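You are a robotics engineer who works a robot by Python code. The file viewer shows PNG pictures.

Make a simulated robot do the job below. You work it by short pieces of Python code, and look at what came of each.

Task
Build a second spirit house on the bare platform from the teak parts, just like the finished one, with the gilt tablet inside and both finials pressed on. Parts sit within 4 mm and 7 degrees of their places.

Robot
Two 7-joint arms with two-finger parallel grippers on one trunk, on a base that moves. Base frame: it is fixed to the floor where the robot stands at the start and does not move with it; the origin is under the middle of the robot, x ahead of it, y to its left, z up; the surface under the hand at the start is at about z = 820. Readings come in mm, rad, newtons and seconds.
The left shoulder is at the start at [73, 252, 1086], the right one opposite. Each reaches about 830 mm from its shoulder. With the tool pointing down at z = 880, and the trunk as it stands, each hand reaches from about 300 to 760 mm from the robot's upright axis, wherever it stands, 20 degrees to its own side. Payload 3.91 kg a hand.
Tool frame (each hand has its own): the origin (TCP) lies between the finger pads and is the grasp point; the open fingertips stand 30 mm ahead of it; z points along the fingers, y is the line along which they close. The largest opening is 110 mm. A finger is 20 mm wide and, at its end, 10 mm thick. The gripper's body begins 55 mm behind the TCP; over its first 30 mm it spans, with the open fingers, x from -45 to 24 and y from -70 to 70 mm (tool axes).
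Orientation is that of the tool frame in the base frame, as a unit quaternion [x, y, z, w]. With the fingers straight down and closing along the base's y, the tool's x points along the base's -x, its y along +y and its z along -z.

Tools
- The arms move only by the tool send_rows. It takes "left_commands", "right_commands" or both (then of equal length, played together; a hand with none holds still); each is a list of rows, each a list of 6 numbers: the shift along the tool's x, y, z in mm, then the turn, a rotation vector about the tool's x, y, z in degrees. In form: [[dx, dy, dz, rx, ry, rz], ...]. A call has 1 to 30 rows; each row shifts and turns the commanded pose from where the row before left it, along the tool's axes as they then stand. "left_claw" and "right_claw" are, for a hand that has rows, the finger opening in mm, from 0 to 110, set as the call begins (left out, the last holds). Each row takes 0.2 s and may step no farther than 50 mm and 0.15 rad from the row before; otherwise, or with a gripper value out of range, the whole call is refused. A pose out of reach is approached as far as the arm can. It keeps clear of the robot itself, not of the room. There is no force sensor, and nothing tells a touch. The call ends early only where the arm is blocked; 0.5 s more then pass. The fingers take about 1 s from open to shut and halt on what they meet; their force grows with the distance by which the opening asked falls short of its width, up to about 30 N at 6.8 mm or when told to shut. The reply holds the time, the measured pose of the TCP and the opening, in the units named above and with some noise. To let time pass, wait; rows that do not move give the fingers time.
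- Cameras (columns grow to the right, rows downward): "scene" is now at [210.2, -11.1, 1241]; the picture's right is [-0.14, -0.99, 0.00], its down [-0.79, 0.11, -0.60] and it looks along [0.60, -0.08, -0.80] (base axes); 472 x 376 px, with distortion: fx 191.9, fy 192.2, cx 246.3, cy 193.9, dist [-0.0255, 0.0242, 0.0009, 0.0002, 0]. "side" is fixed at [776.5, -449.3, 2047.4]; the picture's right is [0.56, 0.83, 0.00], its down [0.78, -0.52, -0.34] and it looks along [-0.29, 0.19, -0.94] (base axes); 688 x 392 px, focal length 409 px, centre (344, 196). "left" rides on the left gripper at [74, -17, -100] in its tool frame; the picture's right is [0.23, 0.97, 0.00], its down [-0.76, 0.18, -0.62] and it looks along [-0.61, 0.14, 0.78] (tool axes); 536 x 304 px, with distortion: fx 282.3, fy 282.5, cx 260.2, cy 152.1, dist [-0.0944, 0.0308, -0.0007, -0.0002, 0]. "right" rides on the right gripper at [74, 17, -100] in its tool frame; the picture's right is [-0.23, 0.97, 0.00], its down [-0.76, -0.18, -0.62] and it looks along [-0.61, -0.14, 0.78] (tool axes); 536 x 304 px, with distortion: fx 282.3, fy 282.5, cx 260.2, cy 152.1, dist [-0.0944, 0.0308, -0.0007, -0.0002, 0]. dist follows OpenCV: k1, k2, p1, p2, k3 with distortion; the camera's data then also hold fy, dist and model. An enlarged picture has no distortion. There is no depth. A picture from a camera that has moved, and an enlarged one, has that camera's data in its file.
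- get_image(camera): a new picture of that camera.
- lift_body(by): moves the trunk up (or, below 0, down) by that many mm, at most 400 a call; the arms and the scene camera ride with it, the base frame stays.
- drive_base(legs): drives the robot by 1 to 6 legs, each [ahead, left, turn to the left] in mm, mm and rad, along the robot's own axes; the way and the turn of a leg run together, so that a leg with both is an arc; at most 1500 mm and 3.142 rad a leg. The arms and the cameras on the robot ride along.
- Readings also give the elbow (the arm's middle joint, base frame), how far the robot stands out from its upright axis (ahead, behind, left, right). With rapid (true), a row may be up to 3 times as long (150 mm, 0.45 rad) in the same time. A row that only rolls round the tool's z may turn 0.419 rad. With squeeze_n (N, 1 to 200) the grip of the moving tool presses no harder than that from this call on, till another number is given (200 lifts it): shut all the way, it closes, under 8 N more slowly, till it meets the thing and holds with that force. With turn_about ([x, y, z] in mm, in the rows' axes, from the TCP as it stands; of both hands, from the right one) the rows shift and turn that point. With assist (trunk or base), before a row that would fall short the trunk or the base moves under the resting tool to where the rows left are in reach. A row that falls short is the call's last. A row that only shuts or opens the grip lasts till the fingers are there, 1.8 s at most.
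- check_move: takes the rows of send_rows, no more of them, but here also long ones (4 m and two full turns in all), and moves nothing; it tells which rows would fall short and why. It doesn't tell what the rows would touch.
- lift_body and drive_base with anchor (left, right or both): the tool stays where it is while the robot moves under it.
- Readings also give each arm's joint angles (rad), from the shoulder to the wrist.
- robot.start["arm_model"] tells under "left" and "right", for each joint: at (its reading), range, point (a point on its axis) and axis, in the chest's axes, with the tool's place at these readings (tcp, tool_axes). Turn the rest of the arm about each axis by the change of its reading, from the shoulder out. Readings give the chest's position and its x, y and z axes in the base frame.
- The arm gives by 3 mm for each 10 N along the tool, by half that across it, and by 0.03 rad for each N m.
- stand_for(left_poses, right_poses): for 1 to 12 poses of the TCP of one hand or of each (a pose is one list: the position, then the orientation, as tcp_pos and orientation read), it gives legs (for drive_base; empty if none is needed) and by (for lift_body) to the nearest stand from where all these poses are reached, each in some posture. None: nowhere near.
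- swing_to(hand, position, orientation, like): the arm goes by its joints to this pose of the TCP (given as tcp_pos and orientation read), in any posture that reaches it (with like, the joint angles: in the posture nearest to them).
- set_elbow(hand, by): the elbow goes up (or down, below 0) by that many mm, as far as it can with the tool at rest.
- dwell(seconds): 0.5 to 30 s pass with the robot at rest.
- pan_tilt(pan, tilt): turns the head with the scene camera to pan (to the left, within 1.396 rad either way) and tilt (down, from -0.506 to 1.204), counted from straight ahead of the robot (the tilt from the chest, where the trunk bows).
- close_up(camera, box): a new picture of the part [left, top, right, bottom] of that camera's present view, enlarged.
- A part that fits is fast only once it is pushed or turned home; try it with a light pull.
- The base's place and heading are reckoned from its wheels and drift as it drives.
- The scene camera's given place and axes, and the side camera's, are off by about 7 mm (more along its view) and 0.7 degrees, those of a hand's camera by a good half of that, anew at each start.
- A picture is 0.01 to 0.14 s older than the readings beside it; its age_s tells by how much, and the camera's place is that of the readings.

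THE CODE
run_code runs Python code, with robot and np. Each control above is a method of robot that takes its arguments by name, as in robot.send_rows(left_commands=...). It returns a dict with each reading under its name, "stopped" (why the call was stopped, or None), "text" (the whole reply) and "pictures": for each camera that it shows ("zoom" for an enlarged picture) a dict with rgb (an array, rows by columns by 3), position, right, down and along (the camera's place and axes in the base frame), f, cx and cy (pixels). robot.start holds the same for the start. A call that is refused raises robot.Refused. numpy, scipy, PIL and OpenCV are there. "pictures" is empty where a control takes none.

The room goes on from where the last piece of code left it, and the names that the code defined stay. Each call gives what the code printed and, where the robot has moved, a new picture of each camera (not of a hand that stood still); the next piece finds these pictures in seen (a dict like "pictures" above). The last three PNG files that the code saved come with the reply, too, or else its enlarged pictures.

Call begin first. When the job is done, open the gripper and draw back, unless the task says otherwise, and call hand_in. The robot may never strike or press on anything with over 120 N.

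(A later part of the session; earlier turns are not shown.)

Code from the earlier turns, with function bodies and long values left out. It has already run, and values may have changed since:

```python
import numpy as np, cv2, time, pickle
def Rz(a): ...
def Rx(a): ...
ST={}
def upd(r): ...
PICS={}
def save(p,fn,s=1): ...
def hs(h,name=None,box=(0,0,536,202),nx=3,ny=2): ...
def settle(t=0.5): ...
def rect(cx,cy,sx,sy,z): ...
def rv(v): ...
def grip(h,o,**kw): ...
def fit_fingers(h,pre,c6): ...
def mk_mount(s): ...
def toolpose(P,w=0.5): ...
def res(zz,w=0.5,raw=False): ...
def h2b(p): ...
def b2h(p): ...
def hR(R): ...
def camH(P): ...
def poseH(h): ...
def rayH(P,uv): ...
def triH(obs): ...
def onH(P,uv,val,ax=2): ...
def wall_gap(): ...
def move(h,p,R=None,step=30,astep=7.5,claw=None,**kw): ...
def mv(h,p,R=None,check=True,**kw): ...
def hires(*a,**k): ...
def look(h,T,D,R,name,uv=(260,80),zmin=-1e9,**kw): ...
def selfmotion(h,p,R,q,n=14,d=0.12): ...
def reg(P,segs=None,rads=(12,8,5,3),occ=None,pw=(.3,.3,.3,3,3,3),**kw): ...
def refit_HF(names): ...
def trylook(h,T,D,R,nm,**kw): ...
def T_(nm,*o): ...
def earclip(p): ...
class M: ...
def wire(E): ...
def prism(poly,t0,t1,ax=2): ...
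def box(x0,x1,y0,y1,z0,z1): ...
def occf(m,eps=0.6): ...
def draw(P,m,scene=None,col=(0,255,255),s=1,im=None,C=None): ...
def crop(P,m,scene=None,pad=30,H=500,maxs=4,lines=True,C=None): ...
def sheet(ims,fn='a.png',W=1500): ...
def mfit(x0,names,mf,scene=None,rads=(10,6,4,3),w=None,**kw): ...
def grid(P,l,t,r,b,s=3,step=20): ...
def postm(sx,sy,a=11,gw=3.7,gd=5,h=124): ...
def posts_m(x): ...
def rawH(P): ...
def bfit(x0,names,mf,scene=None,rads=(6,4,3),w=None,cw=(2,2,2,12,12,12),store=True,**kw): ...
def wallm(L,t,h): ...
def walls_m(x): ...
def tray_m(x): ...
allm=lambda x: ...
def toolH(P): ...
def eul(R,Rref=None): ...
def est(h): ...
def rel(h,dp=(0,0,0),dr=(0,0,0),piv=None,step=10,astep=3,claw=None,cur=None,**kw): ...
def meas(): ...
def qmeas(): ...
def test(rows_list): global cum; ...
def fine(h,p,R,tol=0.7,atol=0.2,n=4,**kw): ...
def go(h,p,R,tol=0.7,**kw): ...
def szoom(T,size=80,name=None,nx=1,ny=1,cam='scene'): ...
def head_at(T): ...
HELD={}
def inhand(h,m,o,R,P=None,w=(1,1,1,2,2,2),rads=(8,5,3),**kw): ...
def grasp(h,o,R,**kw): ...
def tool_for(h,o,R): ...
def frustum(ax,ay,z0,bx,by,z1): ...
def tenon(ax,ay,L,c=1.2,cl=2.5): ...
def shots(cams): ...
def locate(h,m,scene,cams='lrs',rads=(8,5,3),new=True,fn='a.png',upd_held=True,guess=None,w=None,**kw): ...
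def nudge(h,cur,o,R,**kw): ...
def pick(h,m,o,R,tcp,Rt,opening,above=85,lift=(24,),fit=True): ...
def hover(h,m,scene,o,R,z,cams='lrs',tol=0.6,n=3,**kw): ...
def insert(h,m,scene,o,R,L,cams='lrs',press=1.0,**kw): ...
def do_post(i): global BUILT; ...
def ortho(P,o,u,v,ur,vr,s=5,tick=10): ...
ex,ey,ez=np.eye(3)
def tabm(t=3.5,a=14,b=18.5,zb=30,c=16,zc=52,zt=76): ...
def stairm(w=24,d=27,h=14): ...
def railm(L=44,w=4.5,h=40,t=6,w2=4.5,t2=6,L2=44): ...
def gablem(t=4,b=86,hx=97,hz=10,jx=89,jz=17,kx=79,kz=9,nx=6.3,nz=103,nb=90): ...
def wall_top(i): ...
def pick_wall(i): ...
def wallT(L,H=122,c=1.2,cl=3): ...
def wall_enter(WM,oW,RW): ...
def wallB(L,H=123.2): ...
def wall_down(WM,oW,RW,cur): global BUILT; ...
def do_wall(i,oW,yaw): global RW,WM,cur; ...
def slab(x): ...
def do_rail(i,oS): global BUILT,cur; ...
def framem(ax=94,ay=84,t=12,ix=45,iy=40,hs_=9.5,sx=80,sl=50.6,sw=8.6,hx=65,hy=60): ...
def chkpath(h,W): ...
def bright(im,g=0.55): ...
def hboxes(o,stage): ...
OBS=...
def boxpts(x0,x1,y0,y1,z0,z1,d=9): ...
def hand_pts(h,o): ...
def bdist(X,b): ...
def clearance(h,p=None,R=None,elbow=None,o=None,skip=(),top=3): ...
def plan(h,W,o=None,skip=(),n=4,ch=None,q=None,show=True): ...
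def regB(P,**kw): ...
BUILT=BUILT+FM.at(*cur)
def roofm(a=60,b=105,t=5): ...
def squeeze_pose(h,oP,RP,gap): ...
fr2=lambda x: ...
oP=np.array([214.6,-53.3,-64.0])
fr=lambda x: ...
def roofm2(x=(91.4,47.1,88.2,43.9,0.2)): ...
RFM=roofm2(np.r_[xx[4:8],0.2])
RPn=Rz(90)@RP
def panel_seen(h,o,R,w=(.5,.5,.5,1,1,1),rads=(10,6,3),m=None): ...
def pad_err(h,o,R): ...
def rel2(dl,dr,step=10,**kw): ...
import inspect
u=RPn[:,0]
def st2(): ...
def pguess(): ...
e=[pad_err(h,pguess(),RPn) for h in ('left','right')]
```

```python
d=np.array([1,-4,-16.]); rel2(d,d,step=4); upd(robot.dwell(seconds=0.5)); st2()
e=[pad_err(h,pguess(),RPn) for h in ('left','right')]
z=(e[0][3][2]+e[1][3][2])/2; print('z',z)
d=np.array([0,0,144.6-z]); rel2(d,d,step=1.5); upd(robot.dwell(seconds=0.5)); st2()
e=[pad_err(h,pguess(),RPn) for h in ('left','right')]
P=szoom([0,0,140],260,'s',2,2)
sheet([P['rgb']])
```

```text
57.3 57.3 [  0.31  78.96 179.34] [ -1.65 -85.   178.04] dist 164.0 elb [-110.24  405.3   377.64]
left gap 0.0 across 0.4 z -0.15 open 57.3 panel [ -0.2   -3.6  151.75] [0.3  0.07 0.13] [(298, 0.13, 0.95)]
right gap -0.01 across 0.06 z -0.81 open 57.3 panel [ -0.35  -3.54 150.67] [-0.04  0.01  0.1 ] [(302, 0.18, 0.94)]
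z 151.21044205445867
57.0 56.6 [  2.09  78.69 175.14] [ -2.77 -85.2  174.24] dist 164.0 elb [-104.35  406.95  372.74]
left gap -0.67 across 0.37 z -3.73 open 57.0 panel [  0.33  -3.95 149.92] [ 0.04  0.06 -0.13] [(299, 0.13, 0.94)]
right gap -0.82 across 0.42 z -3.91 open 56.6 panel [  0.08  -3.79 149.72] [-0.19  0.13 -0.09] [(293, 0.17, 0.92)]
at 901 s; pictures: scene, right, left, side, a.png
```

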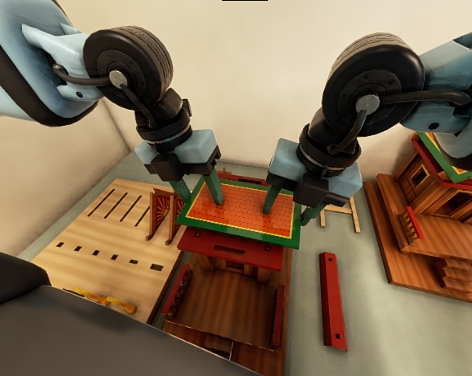

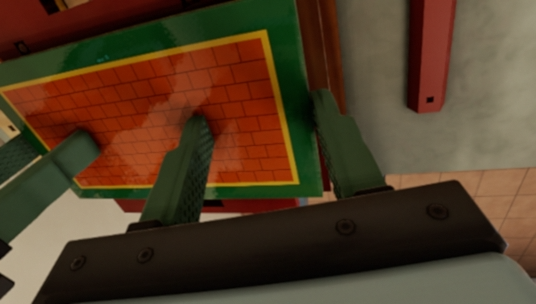

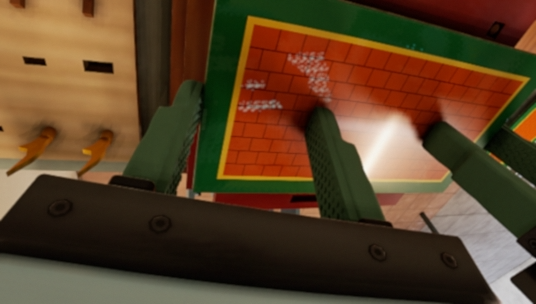

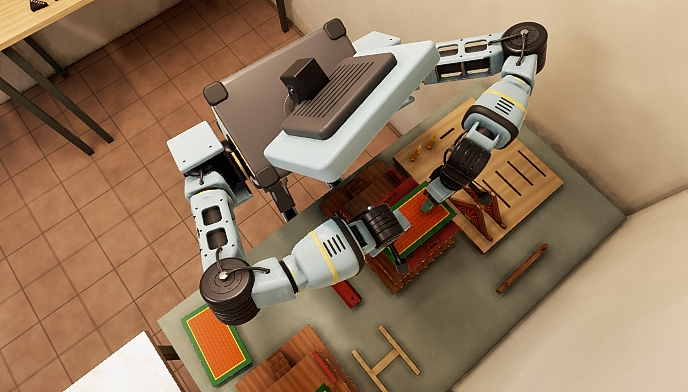

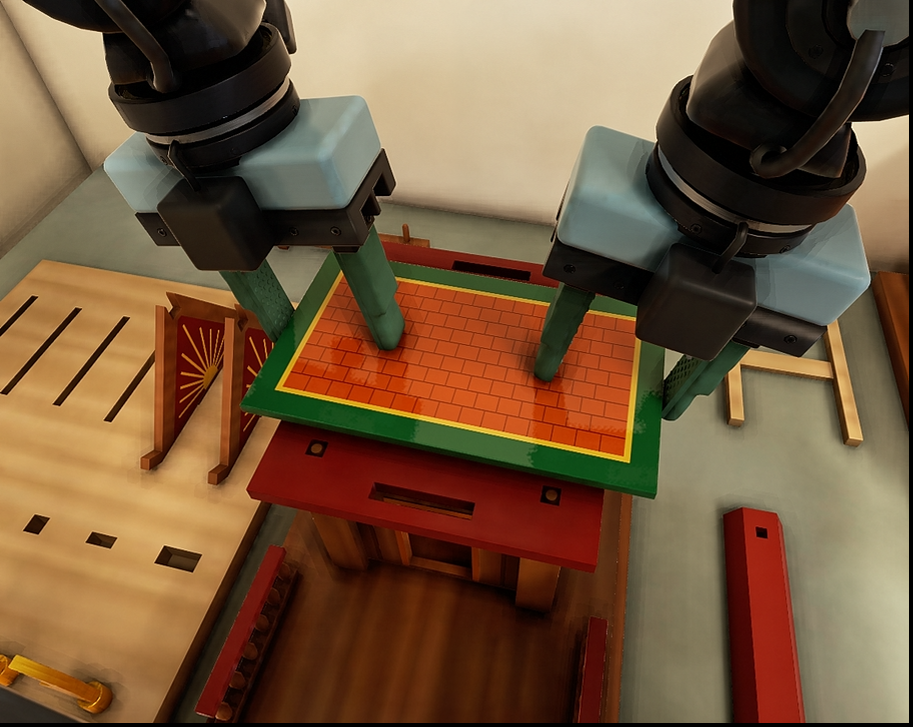

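```python
rel2(u*4+[0,0,1.8],-u*4+[0,0,1.8],step=1.2); rel2(u*8+[0,0,1],-u*8+[0,0,1],step=2); upd(robot.dwell(seconds=0.5)); st2()
e=[pad_err(h,np.array([0,-3.8,149.]),RPn) for h in ('left','right')]
rel2(u*10+[0,0,30],-u*10+[0,0,30],step=8)
P=szoom([0,0,140],260,'s',2,2)
sheet([P['rgb']])
```

```text
56.2 55.9 [  2.27  88.92 174.54] [ -1.86 -94.53 175.44] dist 183.5 elb [-115.34  410.71  366.84]
left gap 8.21 across 0.39 z -2.74 open 56.2 panel [  0.75  -3.03 149.02] [ 0.1   0.07 -0.07] [(296, 0.16, 0.97)]
right gap 7.67 across 0.7 z -2.94 open 55.9 panel [  0.43  -4.04 150.53] [-0.1   0.01  0.06] [(292, 0.17, 0.97)]
at 905 s; pictures: scene, right, left, side, a.png
```

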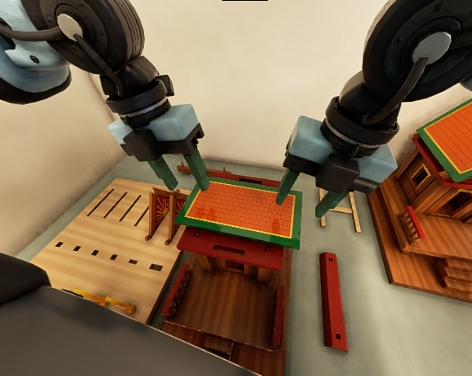

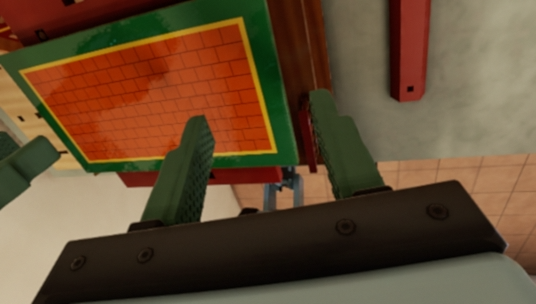

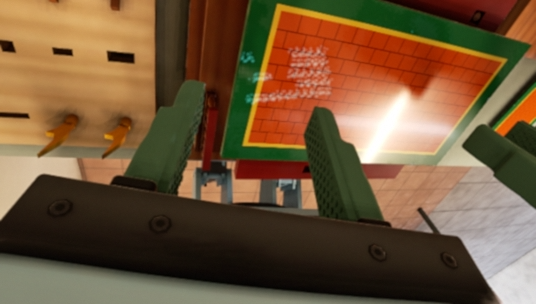

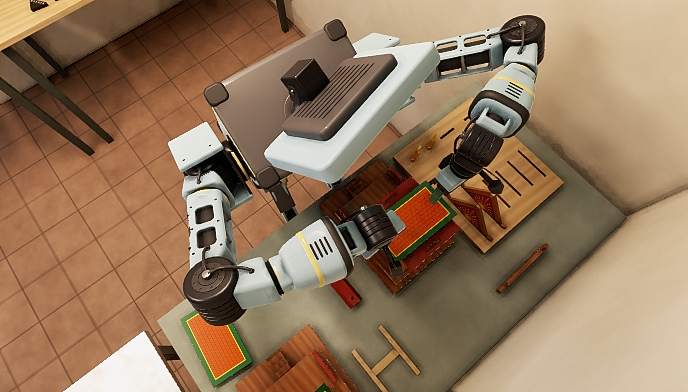

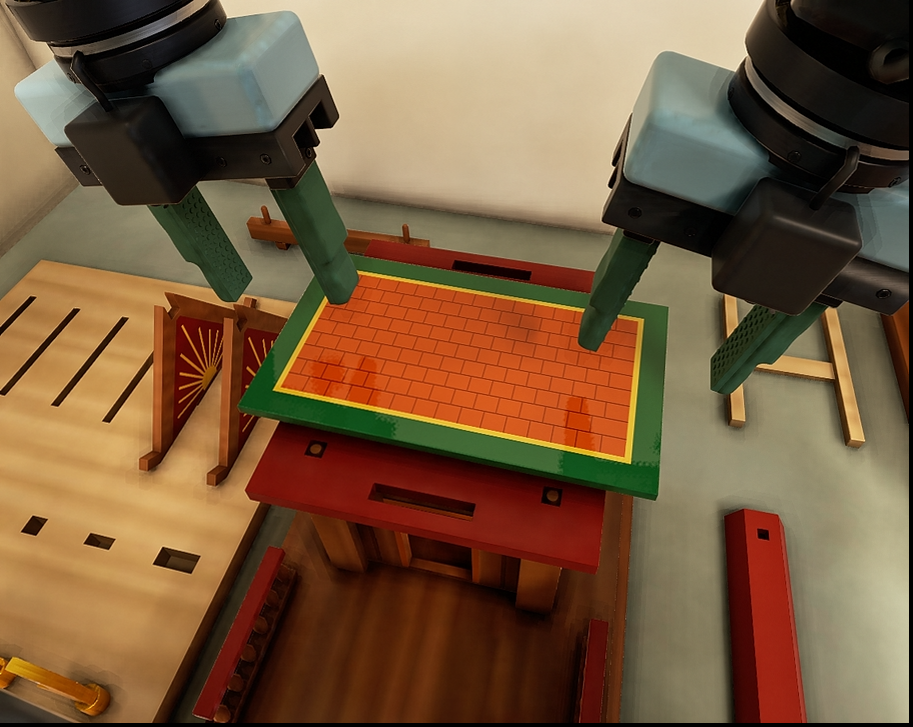

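```python
def Rtool(z,y):
    z=np.array(z,float); z/=np.linalg.norm(z); y=np.array(y,float); y=y-z*(y@z); y/=np.linalg.norm(y)
    return np.column_stack([np.cross(y,z),y,z])
print(OBS['mine'])
print(poseH('right'))
RA=Rtool([0,1,0],[0,0,1]); RB=Rtool([0,1,0],[0,0,-1])
print(RA,RB)
for R_ in (RA,RB):
    W=[(np.array([0,-150,240.]),poseH('right')[1]),(np.array([0,-190,200.]),R_),(np.array([0,-190,147.]),R_),(np.array([0,-120,147.]),R_)]
    try: plan('right',W)
    except Exception as ex_: print(ex_)
    try: print(chkpath('right',W))
    except Exception as ex_: print(ex_)
sheet([P['rgb']],W=500)
```

```text
[array([-245.,  105., -125.,  125.,  -74.,  -56.]), array([-235.,   90., -110.,  110.,  -56.,    0.]), array([-175.,  -85.,   92.,  102.,    0.,   41.]), array([-175.,  -85., -102.,  -92.,    0.,   41.]), array([-76.,  76., -71.,  71.,   0., 136.]), array([-94.,  94., -85.,  85., 125., 135.])]
(array([  -3.03, -103.56,  205.34]), array([[ 1.  , -0.02,  0.01],
       [-0.02, -0.98,  0.21],
       [ 0.  , -0.21, -0.98]]))
[[-1.  0.  0.]
 [ 0.  0.  1.]
 [ 0.  1.  0.]] [[ 1.  0.  0.]
 [-0.  0.  1.]
 [ 0. -1.  0.]]
[   0. -150.  240.] ikerr 0.0 q [ 2.53  0.47 -1.65  1.87 -1.03  1.38  1.3 ] [(55, 'finger', 'mine'), (138, 'body', 'mine'), (168, 'camera', 'mine')]
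[   0. -190.  200.] ikerr 0.0 q [ 2.22  0.98 -2.    2.07  0.36  0.66  2.67] [(53, 'forearm', 'fin'), (53, 'wrist', 'fin'), (73, 'finger', 'mine')]
[   0. -190.  147.] ikerr 0.0 q [ 2.08  0.96 -2.01  2.03  0.35  0.68  2.55] [(75, 'finger', 'mine'), (76, 'wrist', 'fin'), (84, 'body', 'fin')]
[   0. -120.  147.] ikerr 0.0 q [ 2.    0.8  -1.9   2.04  0.44  0.49  2.47] [(8, 'finger', 'mine'), (78, 'wrist', 'fin'), (90, 'body', 'mine')]
every row is in reach
[   0. -150.  240.] ikerr 0.0 q [ 2.53  0.47 -1.65  1.87 -1.03  1.38  1.3 ] [(55, 'finger', 'mine'), (138, 'body', 'mine'), (168, 'camera', 'mine')]
[   0. -190.  200.] ikerr 0.0 q [ 1.46  0.97 -1.08  2.07 -0.46  0.68  0.26] [(80, 'finger', 'mine'), (87, 'camera', 'fin'), (98, 'wrist', 'fin')]
[   0. -190.  147.] ikerr 0.0 q [ 1.34  0.95 -1.09  2.03 -0.47  0.7   0.12] [(75, 'finger', 'mine'), (76, 'wrist', 'fin'), (84, 'body', 'fin')]
[   0. -120.  147.] ikerr 0.0 q [ 1.43  0.79 -1.22  2.04 -0.58  0.52  0.22] [(8, 'finger', 'mine'), (78, 'wrist', 'fin'), (84, 'forearm', 'fin')]
every row is in reach
at 905 s; pictures: scene, side, a.png
```

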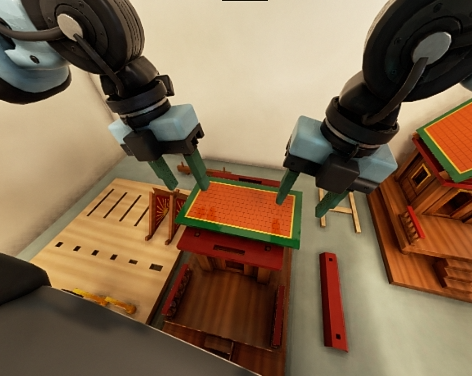

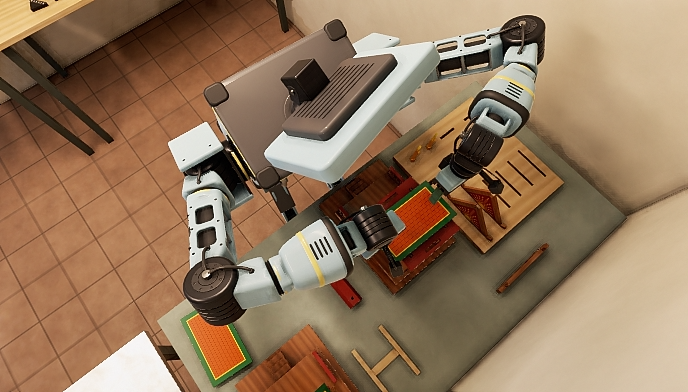

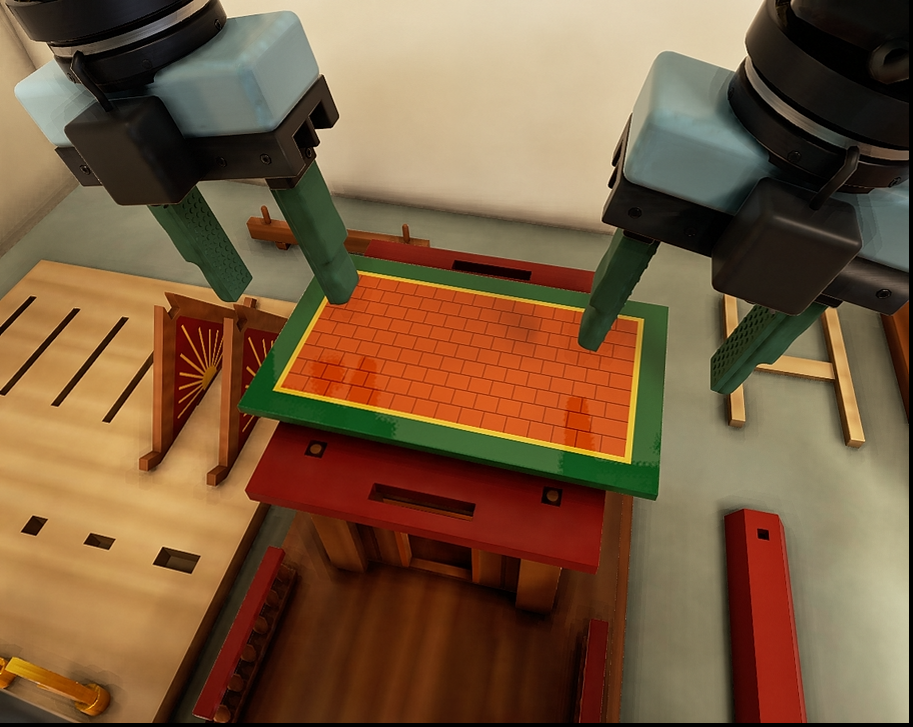

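```python
rel('left',[0,50,50],step=15)
mv('right',[0,-150,240],poseH('right')[1])
mv('right',[0,-190,200],RB); print(clearance('right'))
mv('right',[0,-180,147],RB,claw=60); settle('right') if False else None
P=hs('right','p1')
print(poseH('right'))
sheet([P['rgb']])
```

```text
[(80, 'finger', 'mine'), (86, 'camera', 'fin'), (98, 'wrist', 'fin')]
(array([  -0.41, -181.06,  146.04]), array([[ 1.  , -0.  ,  0.  ],
       [-0.  ,  0.01,  1.  ],
       [-0.  , -1.  ,  0.01]]))
at 911 s; pictures: scene, right, left, side, a.png
```

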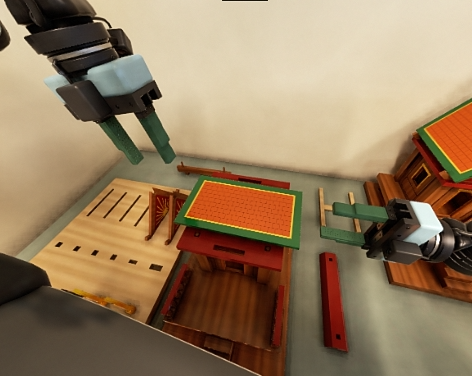

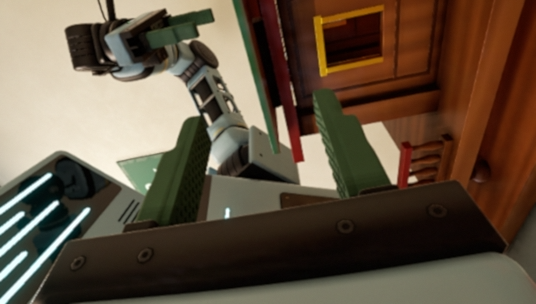

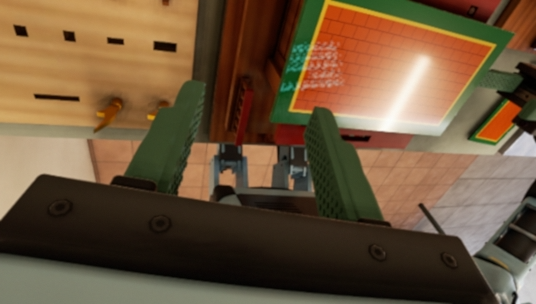

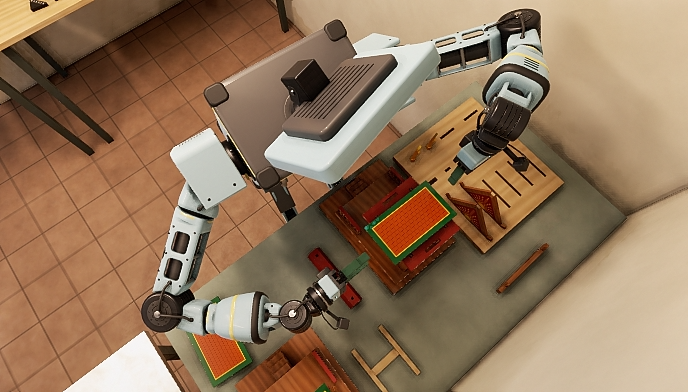

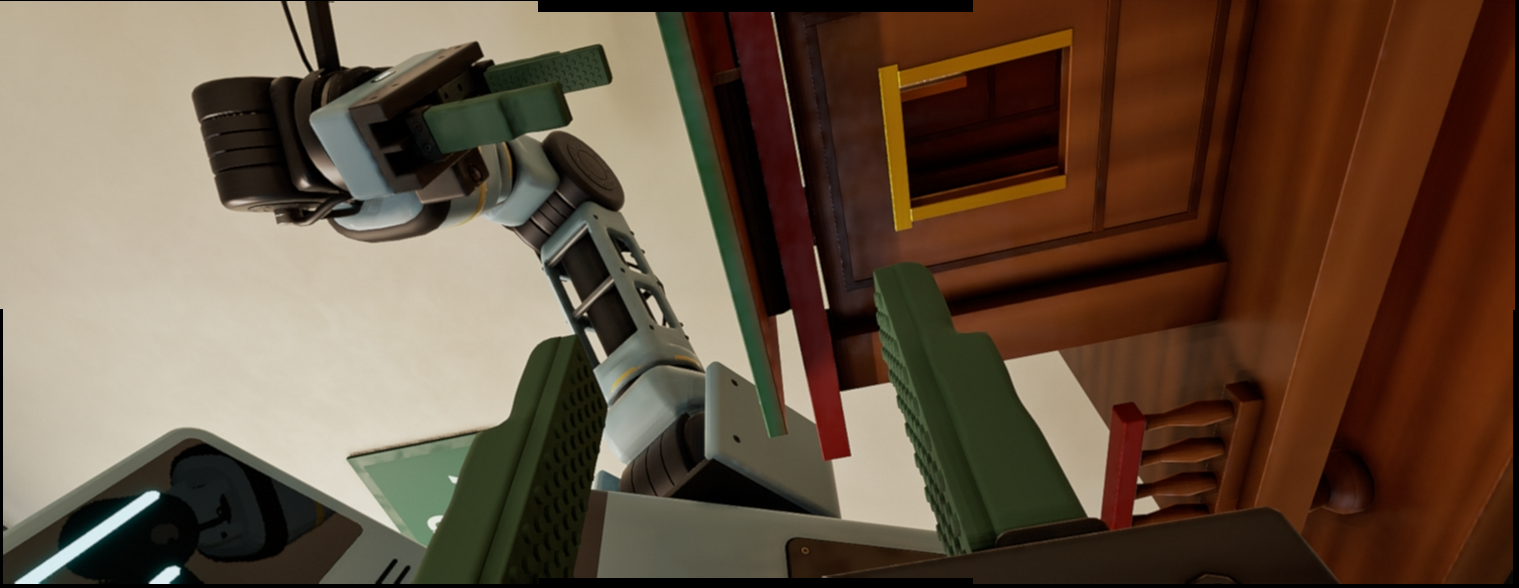

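```python
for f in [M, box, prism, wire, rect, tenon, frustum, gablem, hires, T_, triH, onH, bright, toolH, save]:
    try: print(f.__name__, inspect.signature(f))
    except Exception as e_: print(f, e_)
print([k for k in vars(RFM)], [k for k in dir(RFM) if not k.startswith('_')])
for k,v in vars(RFM).items():
    try: print(k, len(v), v[0])
    except Exception as e_: print(k,v)
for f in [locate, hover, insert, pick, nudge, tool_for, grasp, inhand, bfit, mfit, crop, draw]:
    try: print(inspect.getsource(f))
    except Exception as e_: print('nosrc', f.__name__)
o1=np.array([0.5,-3.6,149.8])
sheet([draw(PICS['p1'],RFM.at(o1,RPn)+BUILT)])
```

```text
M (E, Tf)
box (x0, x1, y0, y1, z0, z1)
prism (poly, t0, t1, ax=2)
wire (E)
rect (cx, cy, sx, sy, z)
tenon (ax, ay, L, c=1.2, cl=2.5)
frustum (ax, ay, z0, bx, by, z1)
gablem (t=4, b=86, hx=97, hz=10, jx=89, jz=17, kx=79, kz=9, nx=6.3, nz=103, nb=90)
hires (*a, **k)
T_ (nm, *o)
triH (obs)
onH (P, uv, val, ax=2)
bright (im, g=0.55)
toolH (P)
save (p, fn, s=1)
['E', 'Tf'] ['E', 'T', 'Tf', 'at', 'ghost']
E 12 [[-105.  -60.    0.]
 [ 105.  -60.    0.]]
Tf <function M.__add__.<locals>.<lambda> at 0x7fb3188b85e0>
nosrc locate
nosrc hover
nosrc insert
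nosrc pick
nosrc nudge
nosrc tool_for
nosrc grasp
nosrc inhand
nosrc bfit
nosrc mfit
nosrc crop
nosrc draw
at 911 s; pictures: a.png
```

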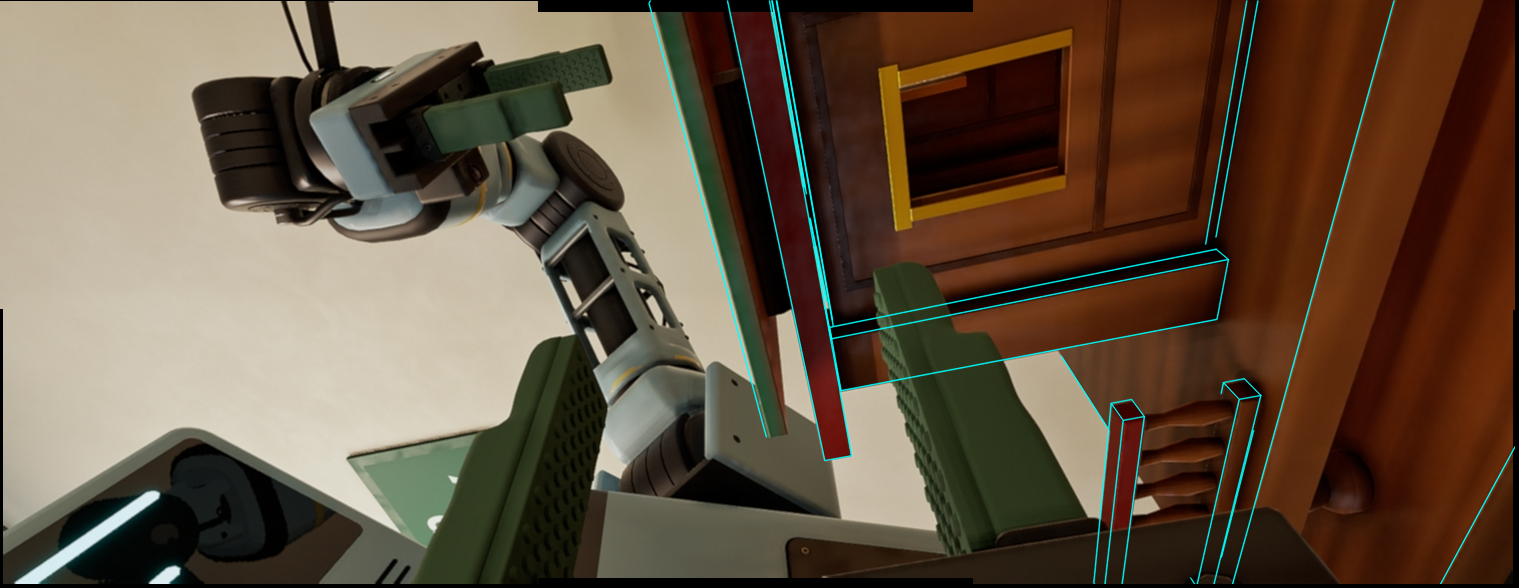

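```python
print(RFM.E)
def roofm(t=5,ch=10,c0=68,c1=76,cy=40,cy2=None):
    cy2=cy if cy2 is None else cy2
    return box(-105,105,-60,60,-t,0)+box(c0,c1,-cy,cy2,-t-ch,-t)+box(-c1,-c0,-cy,cy2,-t-ch,-t)+wire(np.array(RFM.E[4:]))
Pl=hs('left','p2'); regB(Pl); regB(PICS['p1'])
y,info,sd=mfit(np.array([0,0,0,0,5.]),[Pl,PICS['p1']],lambda y:roofm(y[4]).at(o1+y[:3],Rz(y[3])@RPn),scene=BUILT,rads=(8,5,3))
print(y,info,sd)
o1f=o1+y[:3]; R1f=Rz(y[3])@RPn
sheet([bright(draw(PICS['p1'],roofm(y[4]).at(o1f,R1f),BUILT)),draw(Pl,roofm(y[4]).at(o1f,R1f),BUILT)])
```

```text
[[[-105.    -60.      0.  ]
  [ 105.    -60.      0.  ]]

 [[ 105.    -60.      0.  ]
  [ 105.     60.      0.  ]]

 [[ 105.     60.      0.  ]
  [-105.     60.      0.  ]]

 [[-105.     60.      0.  ]
  [-105.    -60.      0.  ]]

 [[ -91.74  -47.      0.2 ]
  [  91.74  -47.      0.2 ]]

 [[  91.74  -47.      0.2 ]
  [  91.74   47.      0.2 ]]

 [[  91.74   47.      0.2 ]
  [ -91.74   47.      0.2 ]]

 [[ -91.74   47.      0.2 ]
  [ -91.74  -47.      0.2 ]]

 [[ -88.51  -44.05    0.2 ]
  [  88.51  -44.05    0.2 ]]

 [[  88.51  -44.05    0.2 ]
  [  88.51   44.05    0.2 ]]

 [[  88.51   44.05    0.2 ]
  [ -88.51   44.05    0.2 ]]

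 [[ -88.51   44.05    0.2 ]
  [ -88.51  -44.05    0.2 ]]]
[-0.11 -0.16 -1.34  0.1   3.3 ] [(184, 0.29, 0.97), (69, 0.71, 0.51)] [0.05 0.07 0.07 0.03 0.07]
at 911 s; pictures: a.png
```

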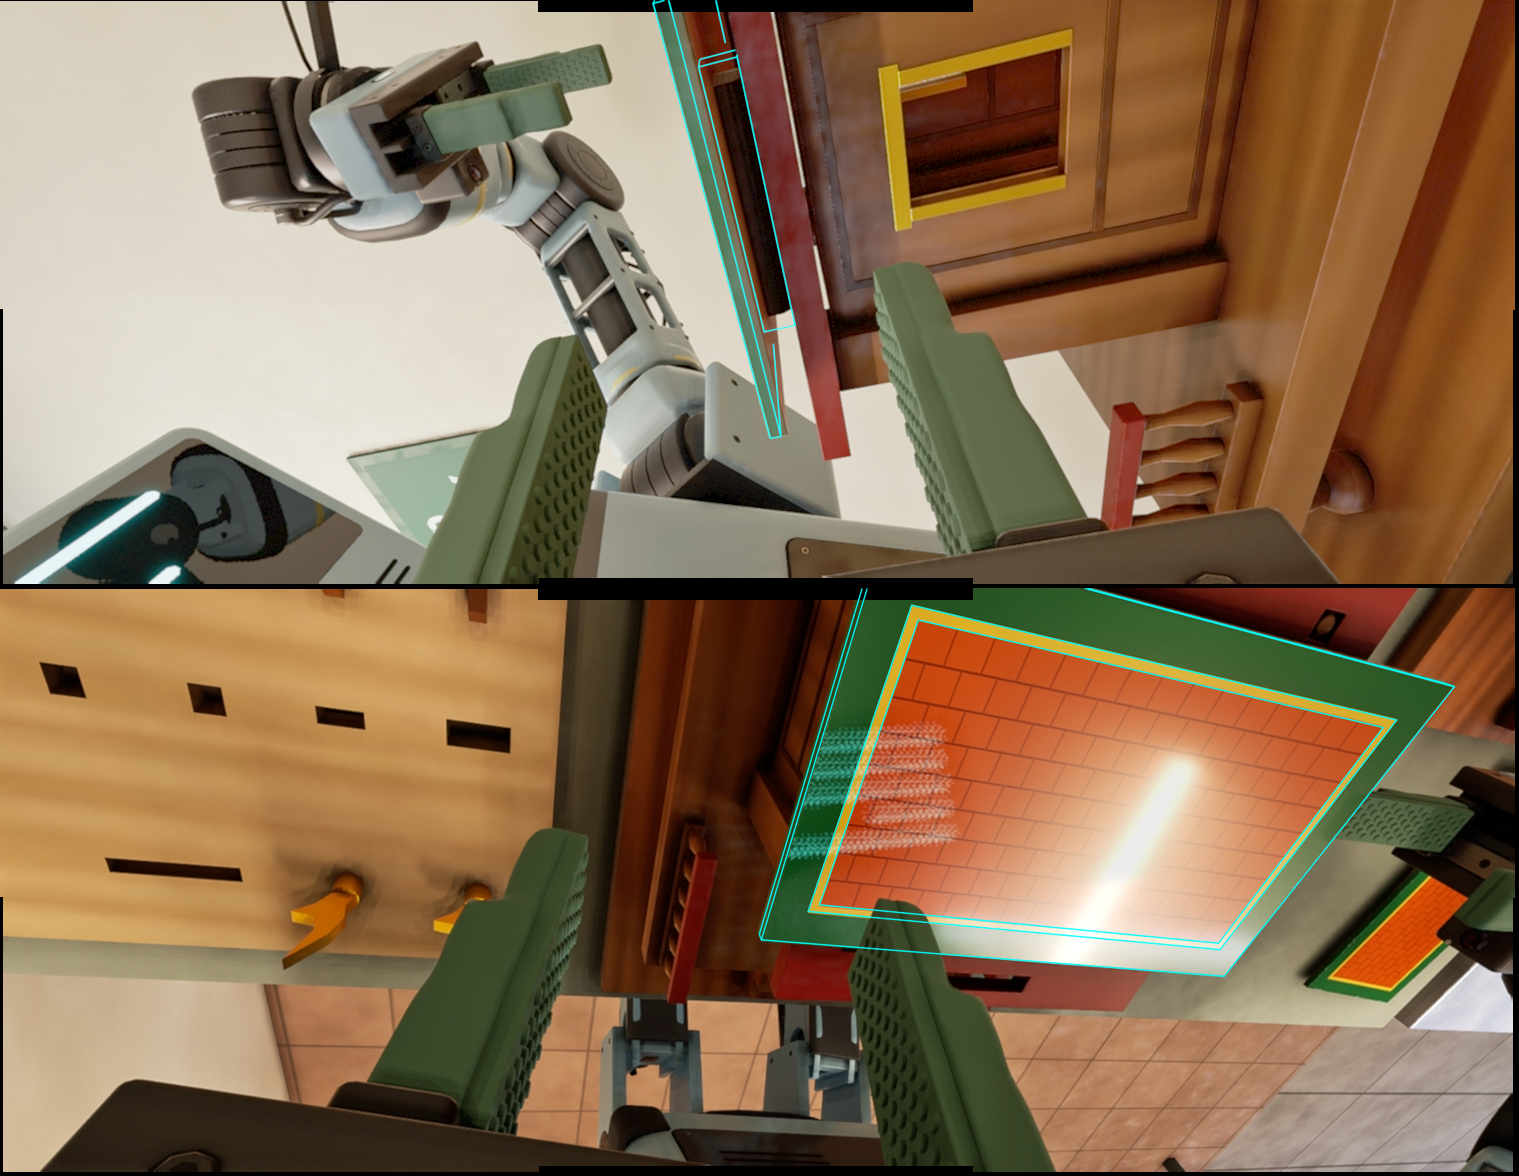

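```python
P=hs('right','p3',box=(215,0,315,170),nx=2,ny=4); regB(P)
print(P['rgb'].shape)
yl=o1f[1]-105
a=ortho(P,[0,yl,0],ex,ez,(-70,70),(120,160),s=10,tick=5)
b=ortho(P,[0,o1f[1]-76,0],ex,ez,(-70,70),(120,160),s=10,tick=5)
c=ortho(P,[0,-85.4,0],ex,ez,(-70,70),(120,160),s=10,tick=5)
sheet([bright(np.array(a)),bright(np.array(b),0.4),bright(np.array(c))])
```

```text
(1154, 878, 3)
at 911 s; pictures: a.png
```

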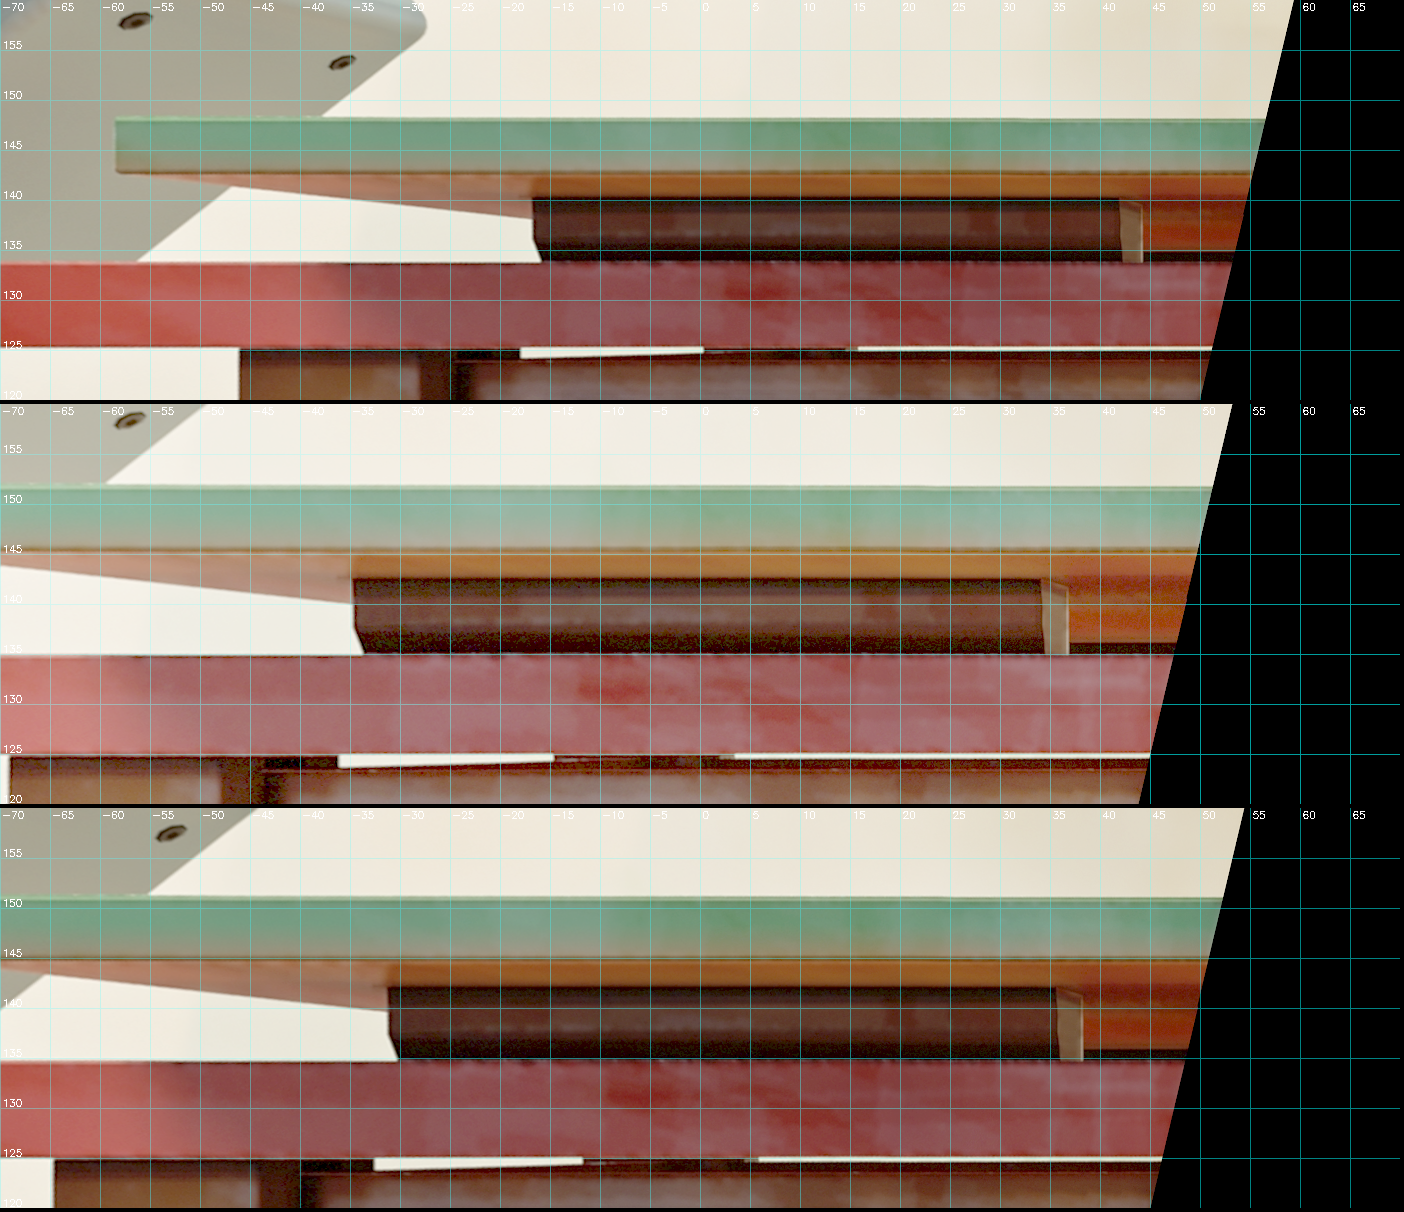

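```python
def roofm(t=5,ch=8,c0=70,c1=76,cy=35):
    return box(-105,105,-60,60,-t,0)+box(c0,c1,-cy,cy,-t-ch,-t)+box(-c1,-c0,-cy,cy,-t-ch,-t)+wire(np.array(RFM.E[4:]))
ROOF=roofm()
o1f=np.array([o1f[0],o1f[1],148.1]); print(o1f,R1f)
ux=R1f[:,0]
Rg=Rtool(ux,[0,0,-1]); pg=o1f+[0,0,-2.5]-ux*(105-19+30)
go('right',pg-ux*30,Rg,claw=30)
go('right',pg,Rg,step=5)
print(poseH('right'),pg)
P=hs('right','p4'); Ps=szoom([0,-110,145],90,'s')
sheet([draw(P,ROOF.at(o1f,R1f),BUILT),Ps['rgb']])
```

```text
[  0.39  -3.76 148.1 ] [[ 0.02 -1.    0.  ]
 [ 1.    0.02  0.  ]
 [ 0.    0.    1.  ]]
(array([  -1.91, -118.13,  145.24]), array([[ 1.  , -0.  ,  0.02],
       [-0.02,  0.  ,  1.  ],
       [-0.  , -1.  ,  0.  ]])) [  -1.54 -119.75  145.6 ]
at 918 s; pictures: scene, right, side, a.png
```

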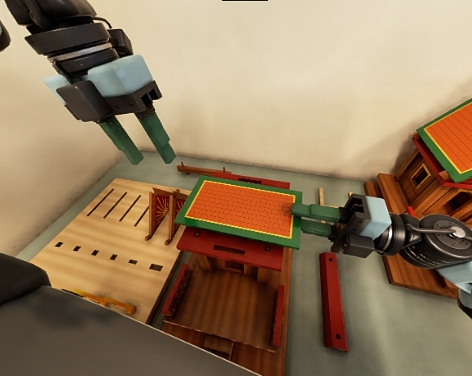

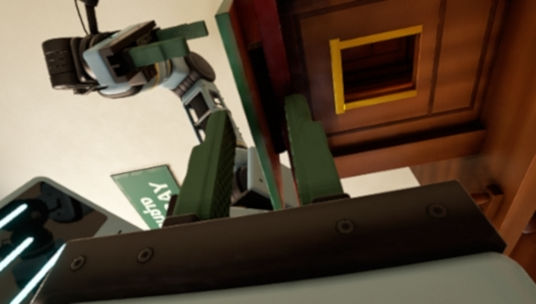

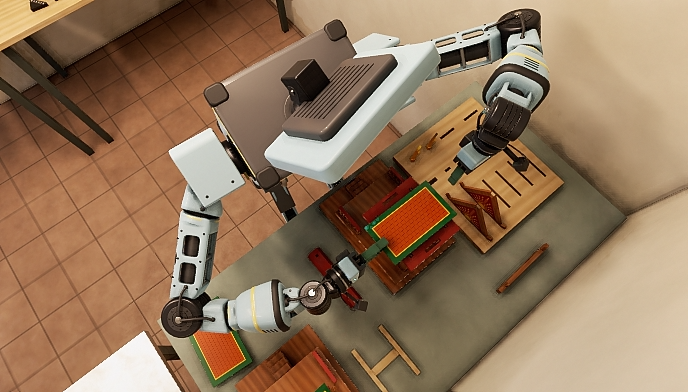

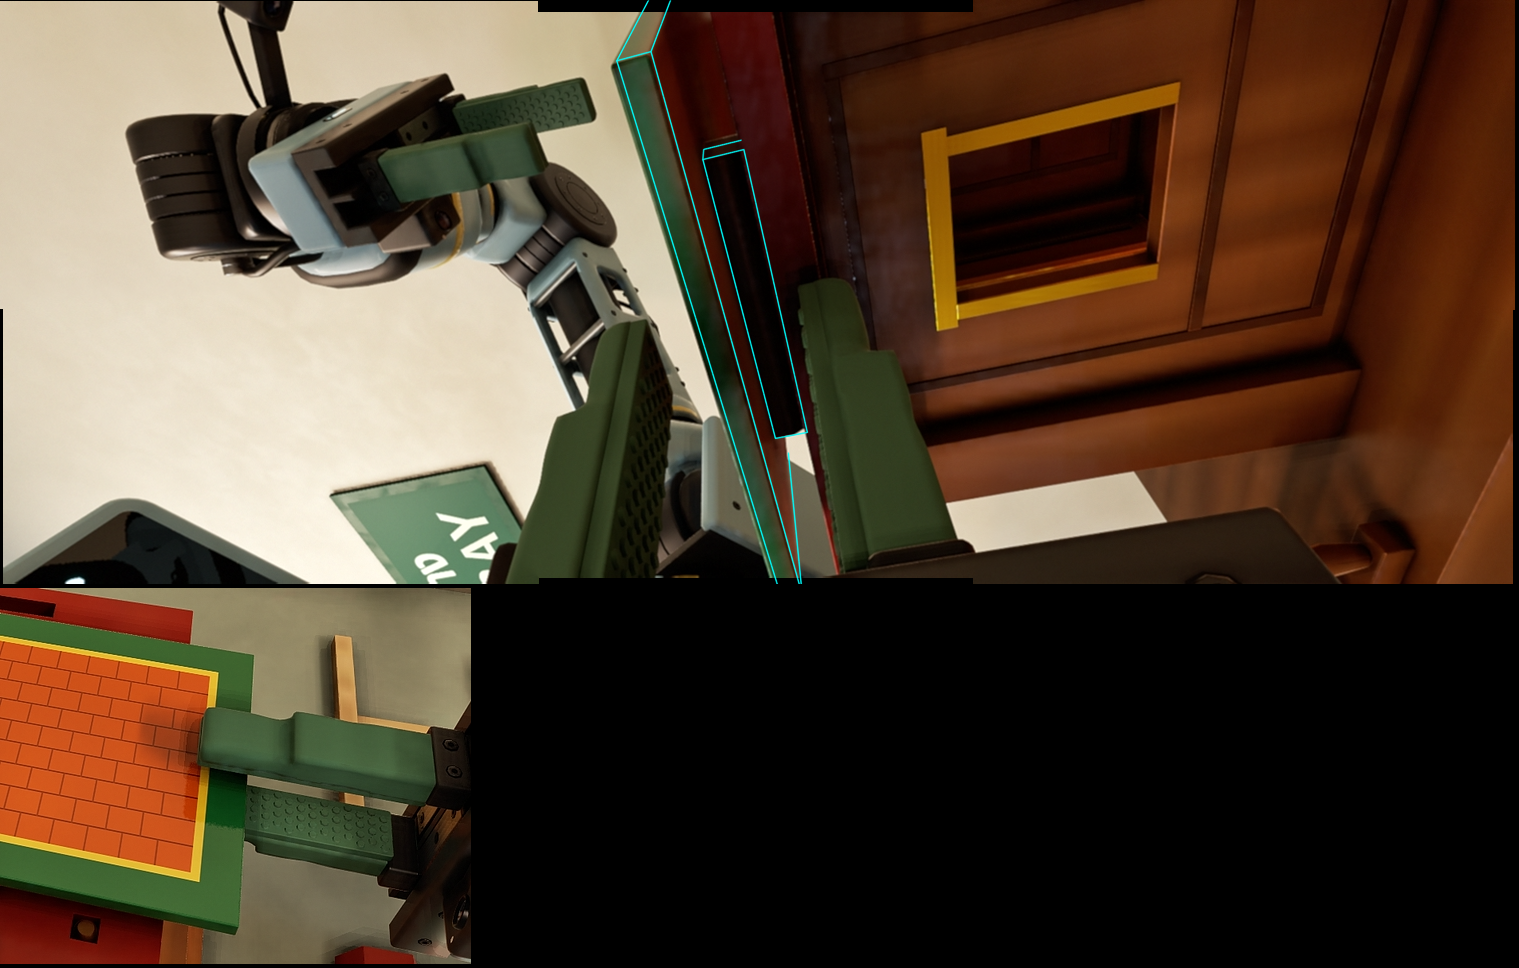

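```python
grip('right',12); r=grip('right',0,squeeze_n=200); upd(robot.dwell(seconds=0.6)); print(ST['right_opening'],poseH('right')[0])
print(type(HELD), HELD.get('right'))
p,R=poseH('right'); HELD['right']=(R.T@(o1f-p),R.T@R1f)
rel('right',[0,0,12],step=3); upd(robot.dwell(seconds=0.5))
p,R=poseH('right'); oo=p+R@HELD['right'][0]; RR=R@HELD['right'][1]
P=hs('right','p4'); Pl=hs('left','p2'); regB(P); regB(Pl)
y,info,sd=mfit(np.zeros(6),[Pl,P],lambda y:ROOF.at(oo+y[:3],rv(y[3:])@RR),scene=BUILT,rads=(10,6,3),usegreen=False)
print(y,info,sd,ST['right_opening'])
m_=ROOF.at(oo+y[:3],rv(y[3:])@RR)
sheet([draw(P,m_,BUILT),draw(Pl,m_,BUILT)])
```

```text
5.4 [  -2.07 -120.83  145.74]
<class 'dict'> (array([ 0.12, 69.51, 25.68]), array([[ 0.,  1., -0.],
       [ 1., -0.,  0.],
       [ 0., -0., -1.]]))
[-0.6  -0.92  0.11 -0.23  0.27  0.09] [(380, 0.72, 0.57), (140, 0.63, 0.65)] [0.02 0.04 0.03 0.02 0.05 0.02] 5.4
at 921 s; pictures: scene, right, side, a.png
```

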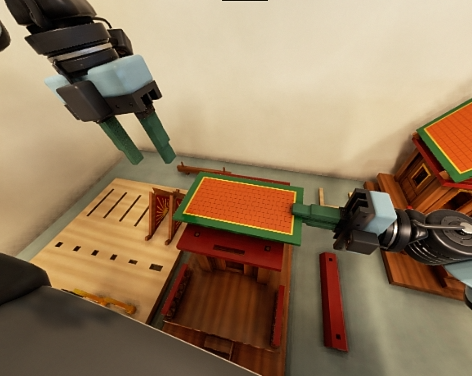

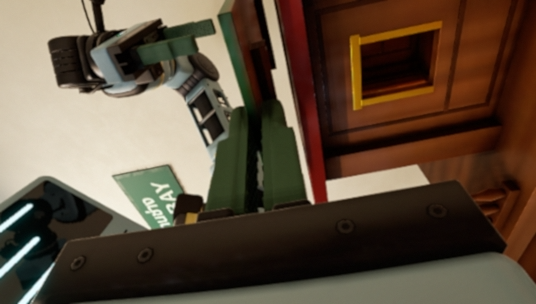

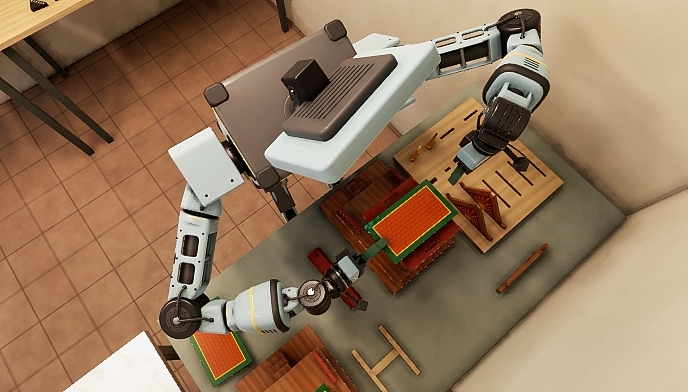

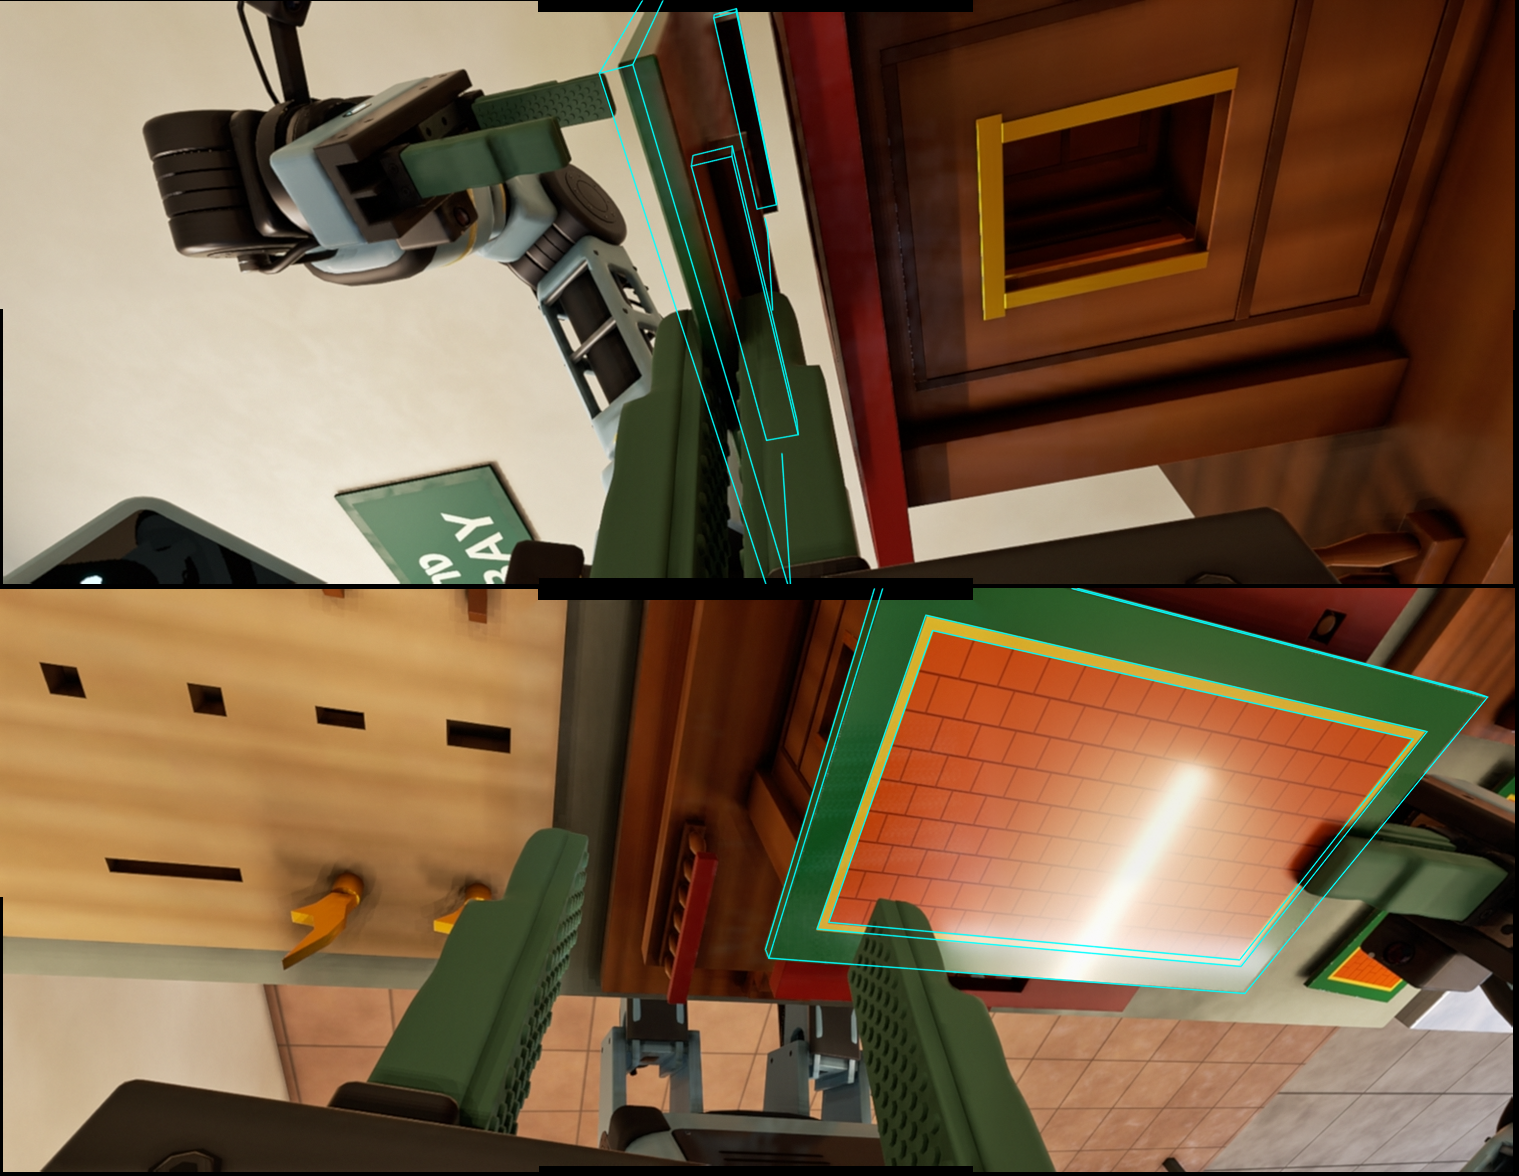

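```python
rel('right',[0,0,-12],step=3); upd(robot.dwell(seconds=0.5))
grip('right',16); upd(robot.dwell(seconds=0.5))
Pl=hs('left','p2'); regB(Pl)
y,info,sd=mfit(np.zeros(3),[Pl],lambda y:RFM.at(o1f+[y[0],y[1],0],Rz(y[2])@R1f),rads=(10,6,3),usegreen=False); print(y,info)
o1f=o1f+[y[0],y[1],0]; R1f=Rz(y[2])@R1f; ux=R1f[:,0]
pg=o1f+[0,0,-2.5]-ux*(105-16+30); Rg=Rtool(ux,[0,0,-1])
go('right',pg,Rg,step=3)
grip('right',0); upd(robot.dwell(seconds=0.6))
ps=[]
for k in range(4): upd(robot.dwell(seconds=0.5)); ps.append(poseH('right')[0])
print(np.mean(ps,0),pg,ST['right_opening'])
rel('right',[0,0,30],step=4); upd(robot.dwell(seconds=0.5))
p,R=poseH('right'); HELD['right']=(np.array([0,-2.5,119.]),Rg.T@R1f)
oo=p+R@HELD['right'][0]; RR=R@HELD['right'][1]
P=hs('right','p4'); Pl=hs('left','p2'); regB(Pl)
y,info,sd=mfit(np.zeros(6),[P],lambda y:ROOF.at(oo+y[:3],rv(y[3:])@RR),rads=(10,6,3),usegreen=False,w=(1,1,1,1,1,1))
print(y,info,sd,ST['right_opening'])
y2,info,sd=mfit(np.zeros(6),[Pl],lambda y:RFM.at(oo+y[:3],rv(y[3:])@RR),rads=(10,6,3),usegreen=False,w=(1,1,1,1,1,1))
print(y2,info,sd,ST['right_opening'])
m_=ROOF.at(oo+y[:3],rv(y[3:])@RR)
sheet([draw(P,m_,BUILT),draw(Pl,m_,BUILT)])
```

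```text
[-0.42 -0.31  0.15] [(323, 0.58, 0.7)]
[  -1.02 -122.94  146.64] [  -1.69 -123.06  145.6 ] 5.2
[  2.82 -11.09  -2.1    0.13  -0.03   0.3 ] [(155, 0.2, 0.77)] [0.13 0.32 0.03 0.02 0.07 0.05] 5.2
[-1.14 -0.06 -0.5   0.09 -0.62 -0.05] [(326, 0.14, 0.87)] [0.03 0.07 0.08 0.03 0.04 0.02] 5.2
at 934 s; pictures: scene, right, side, a.png
```

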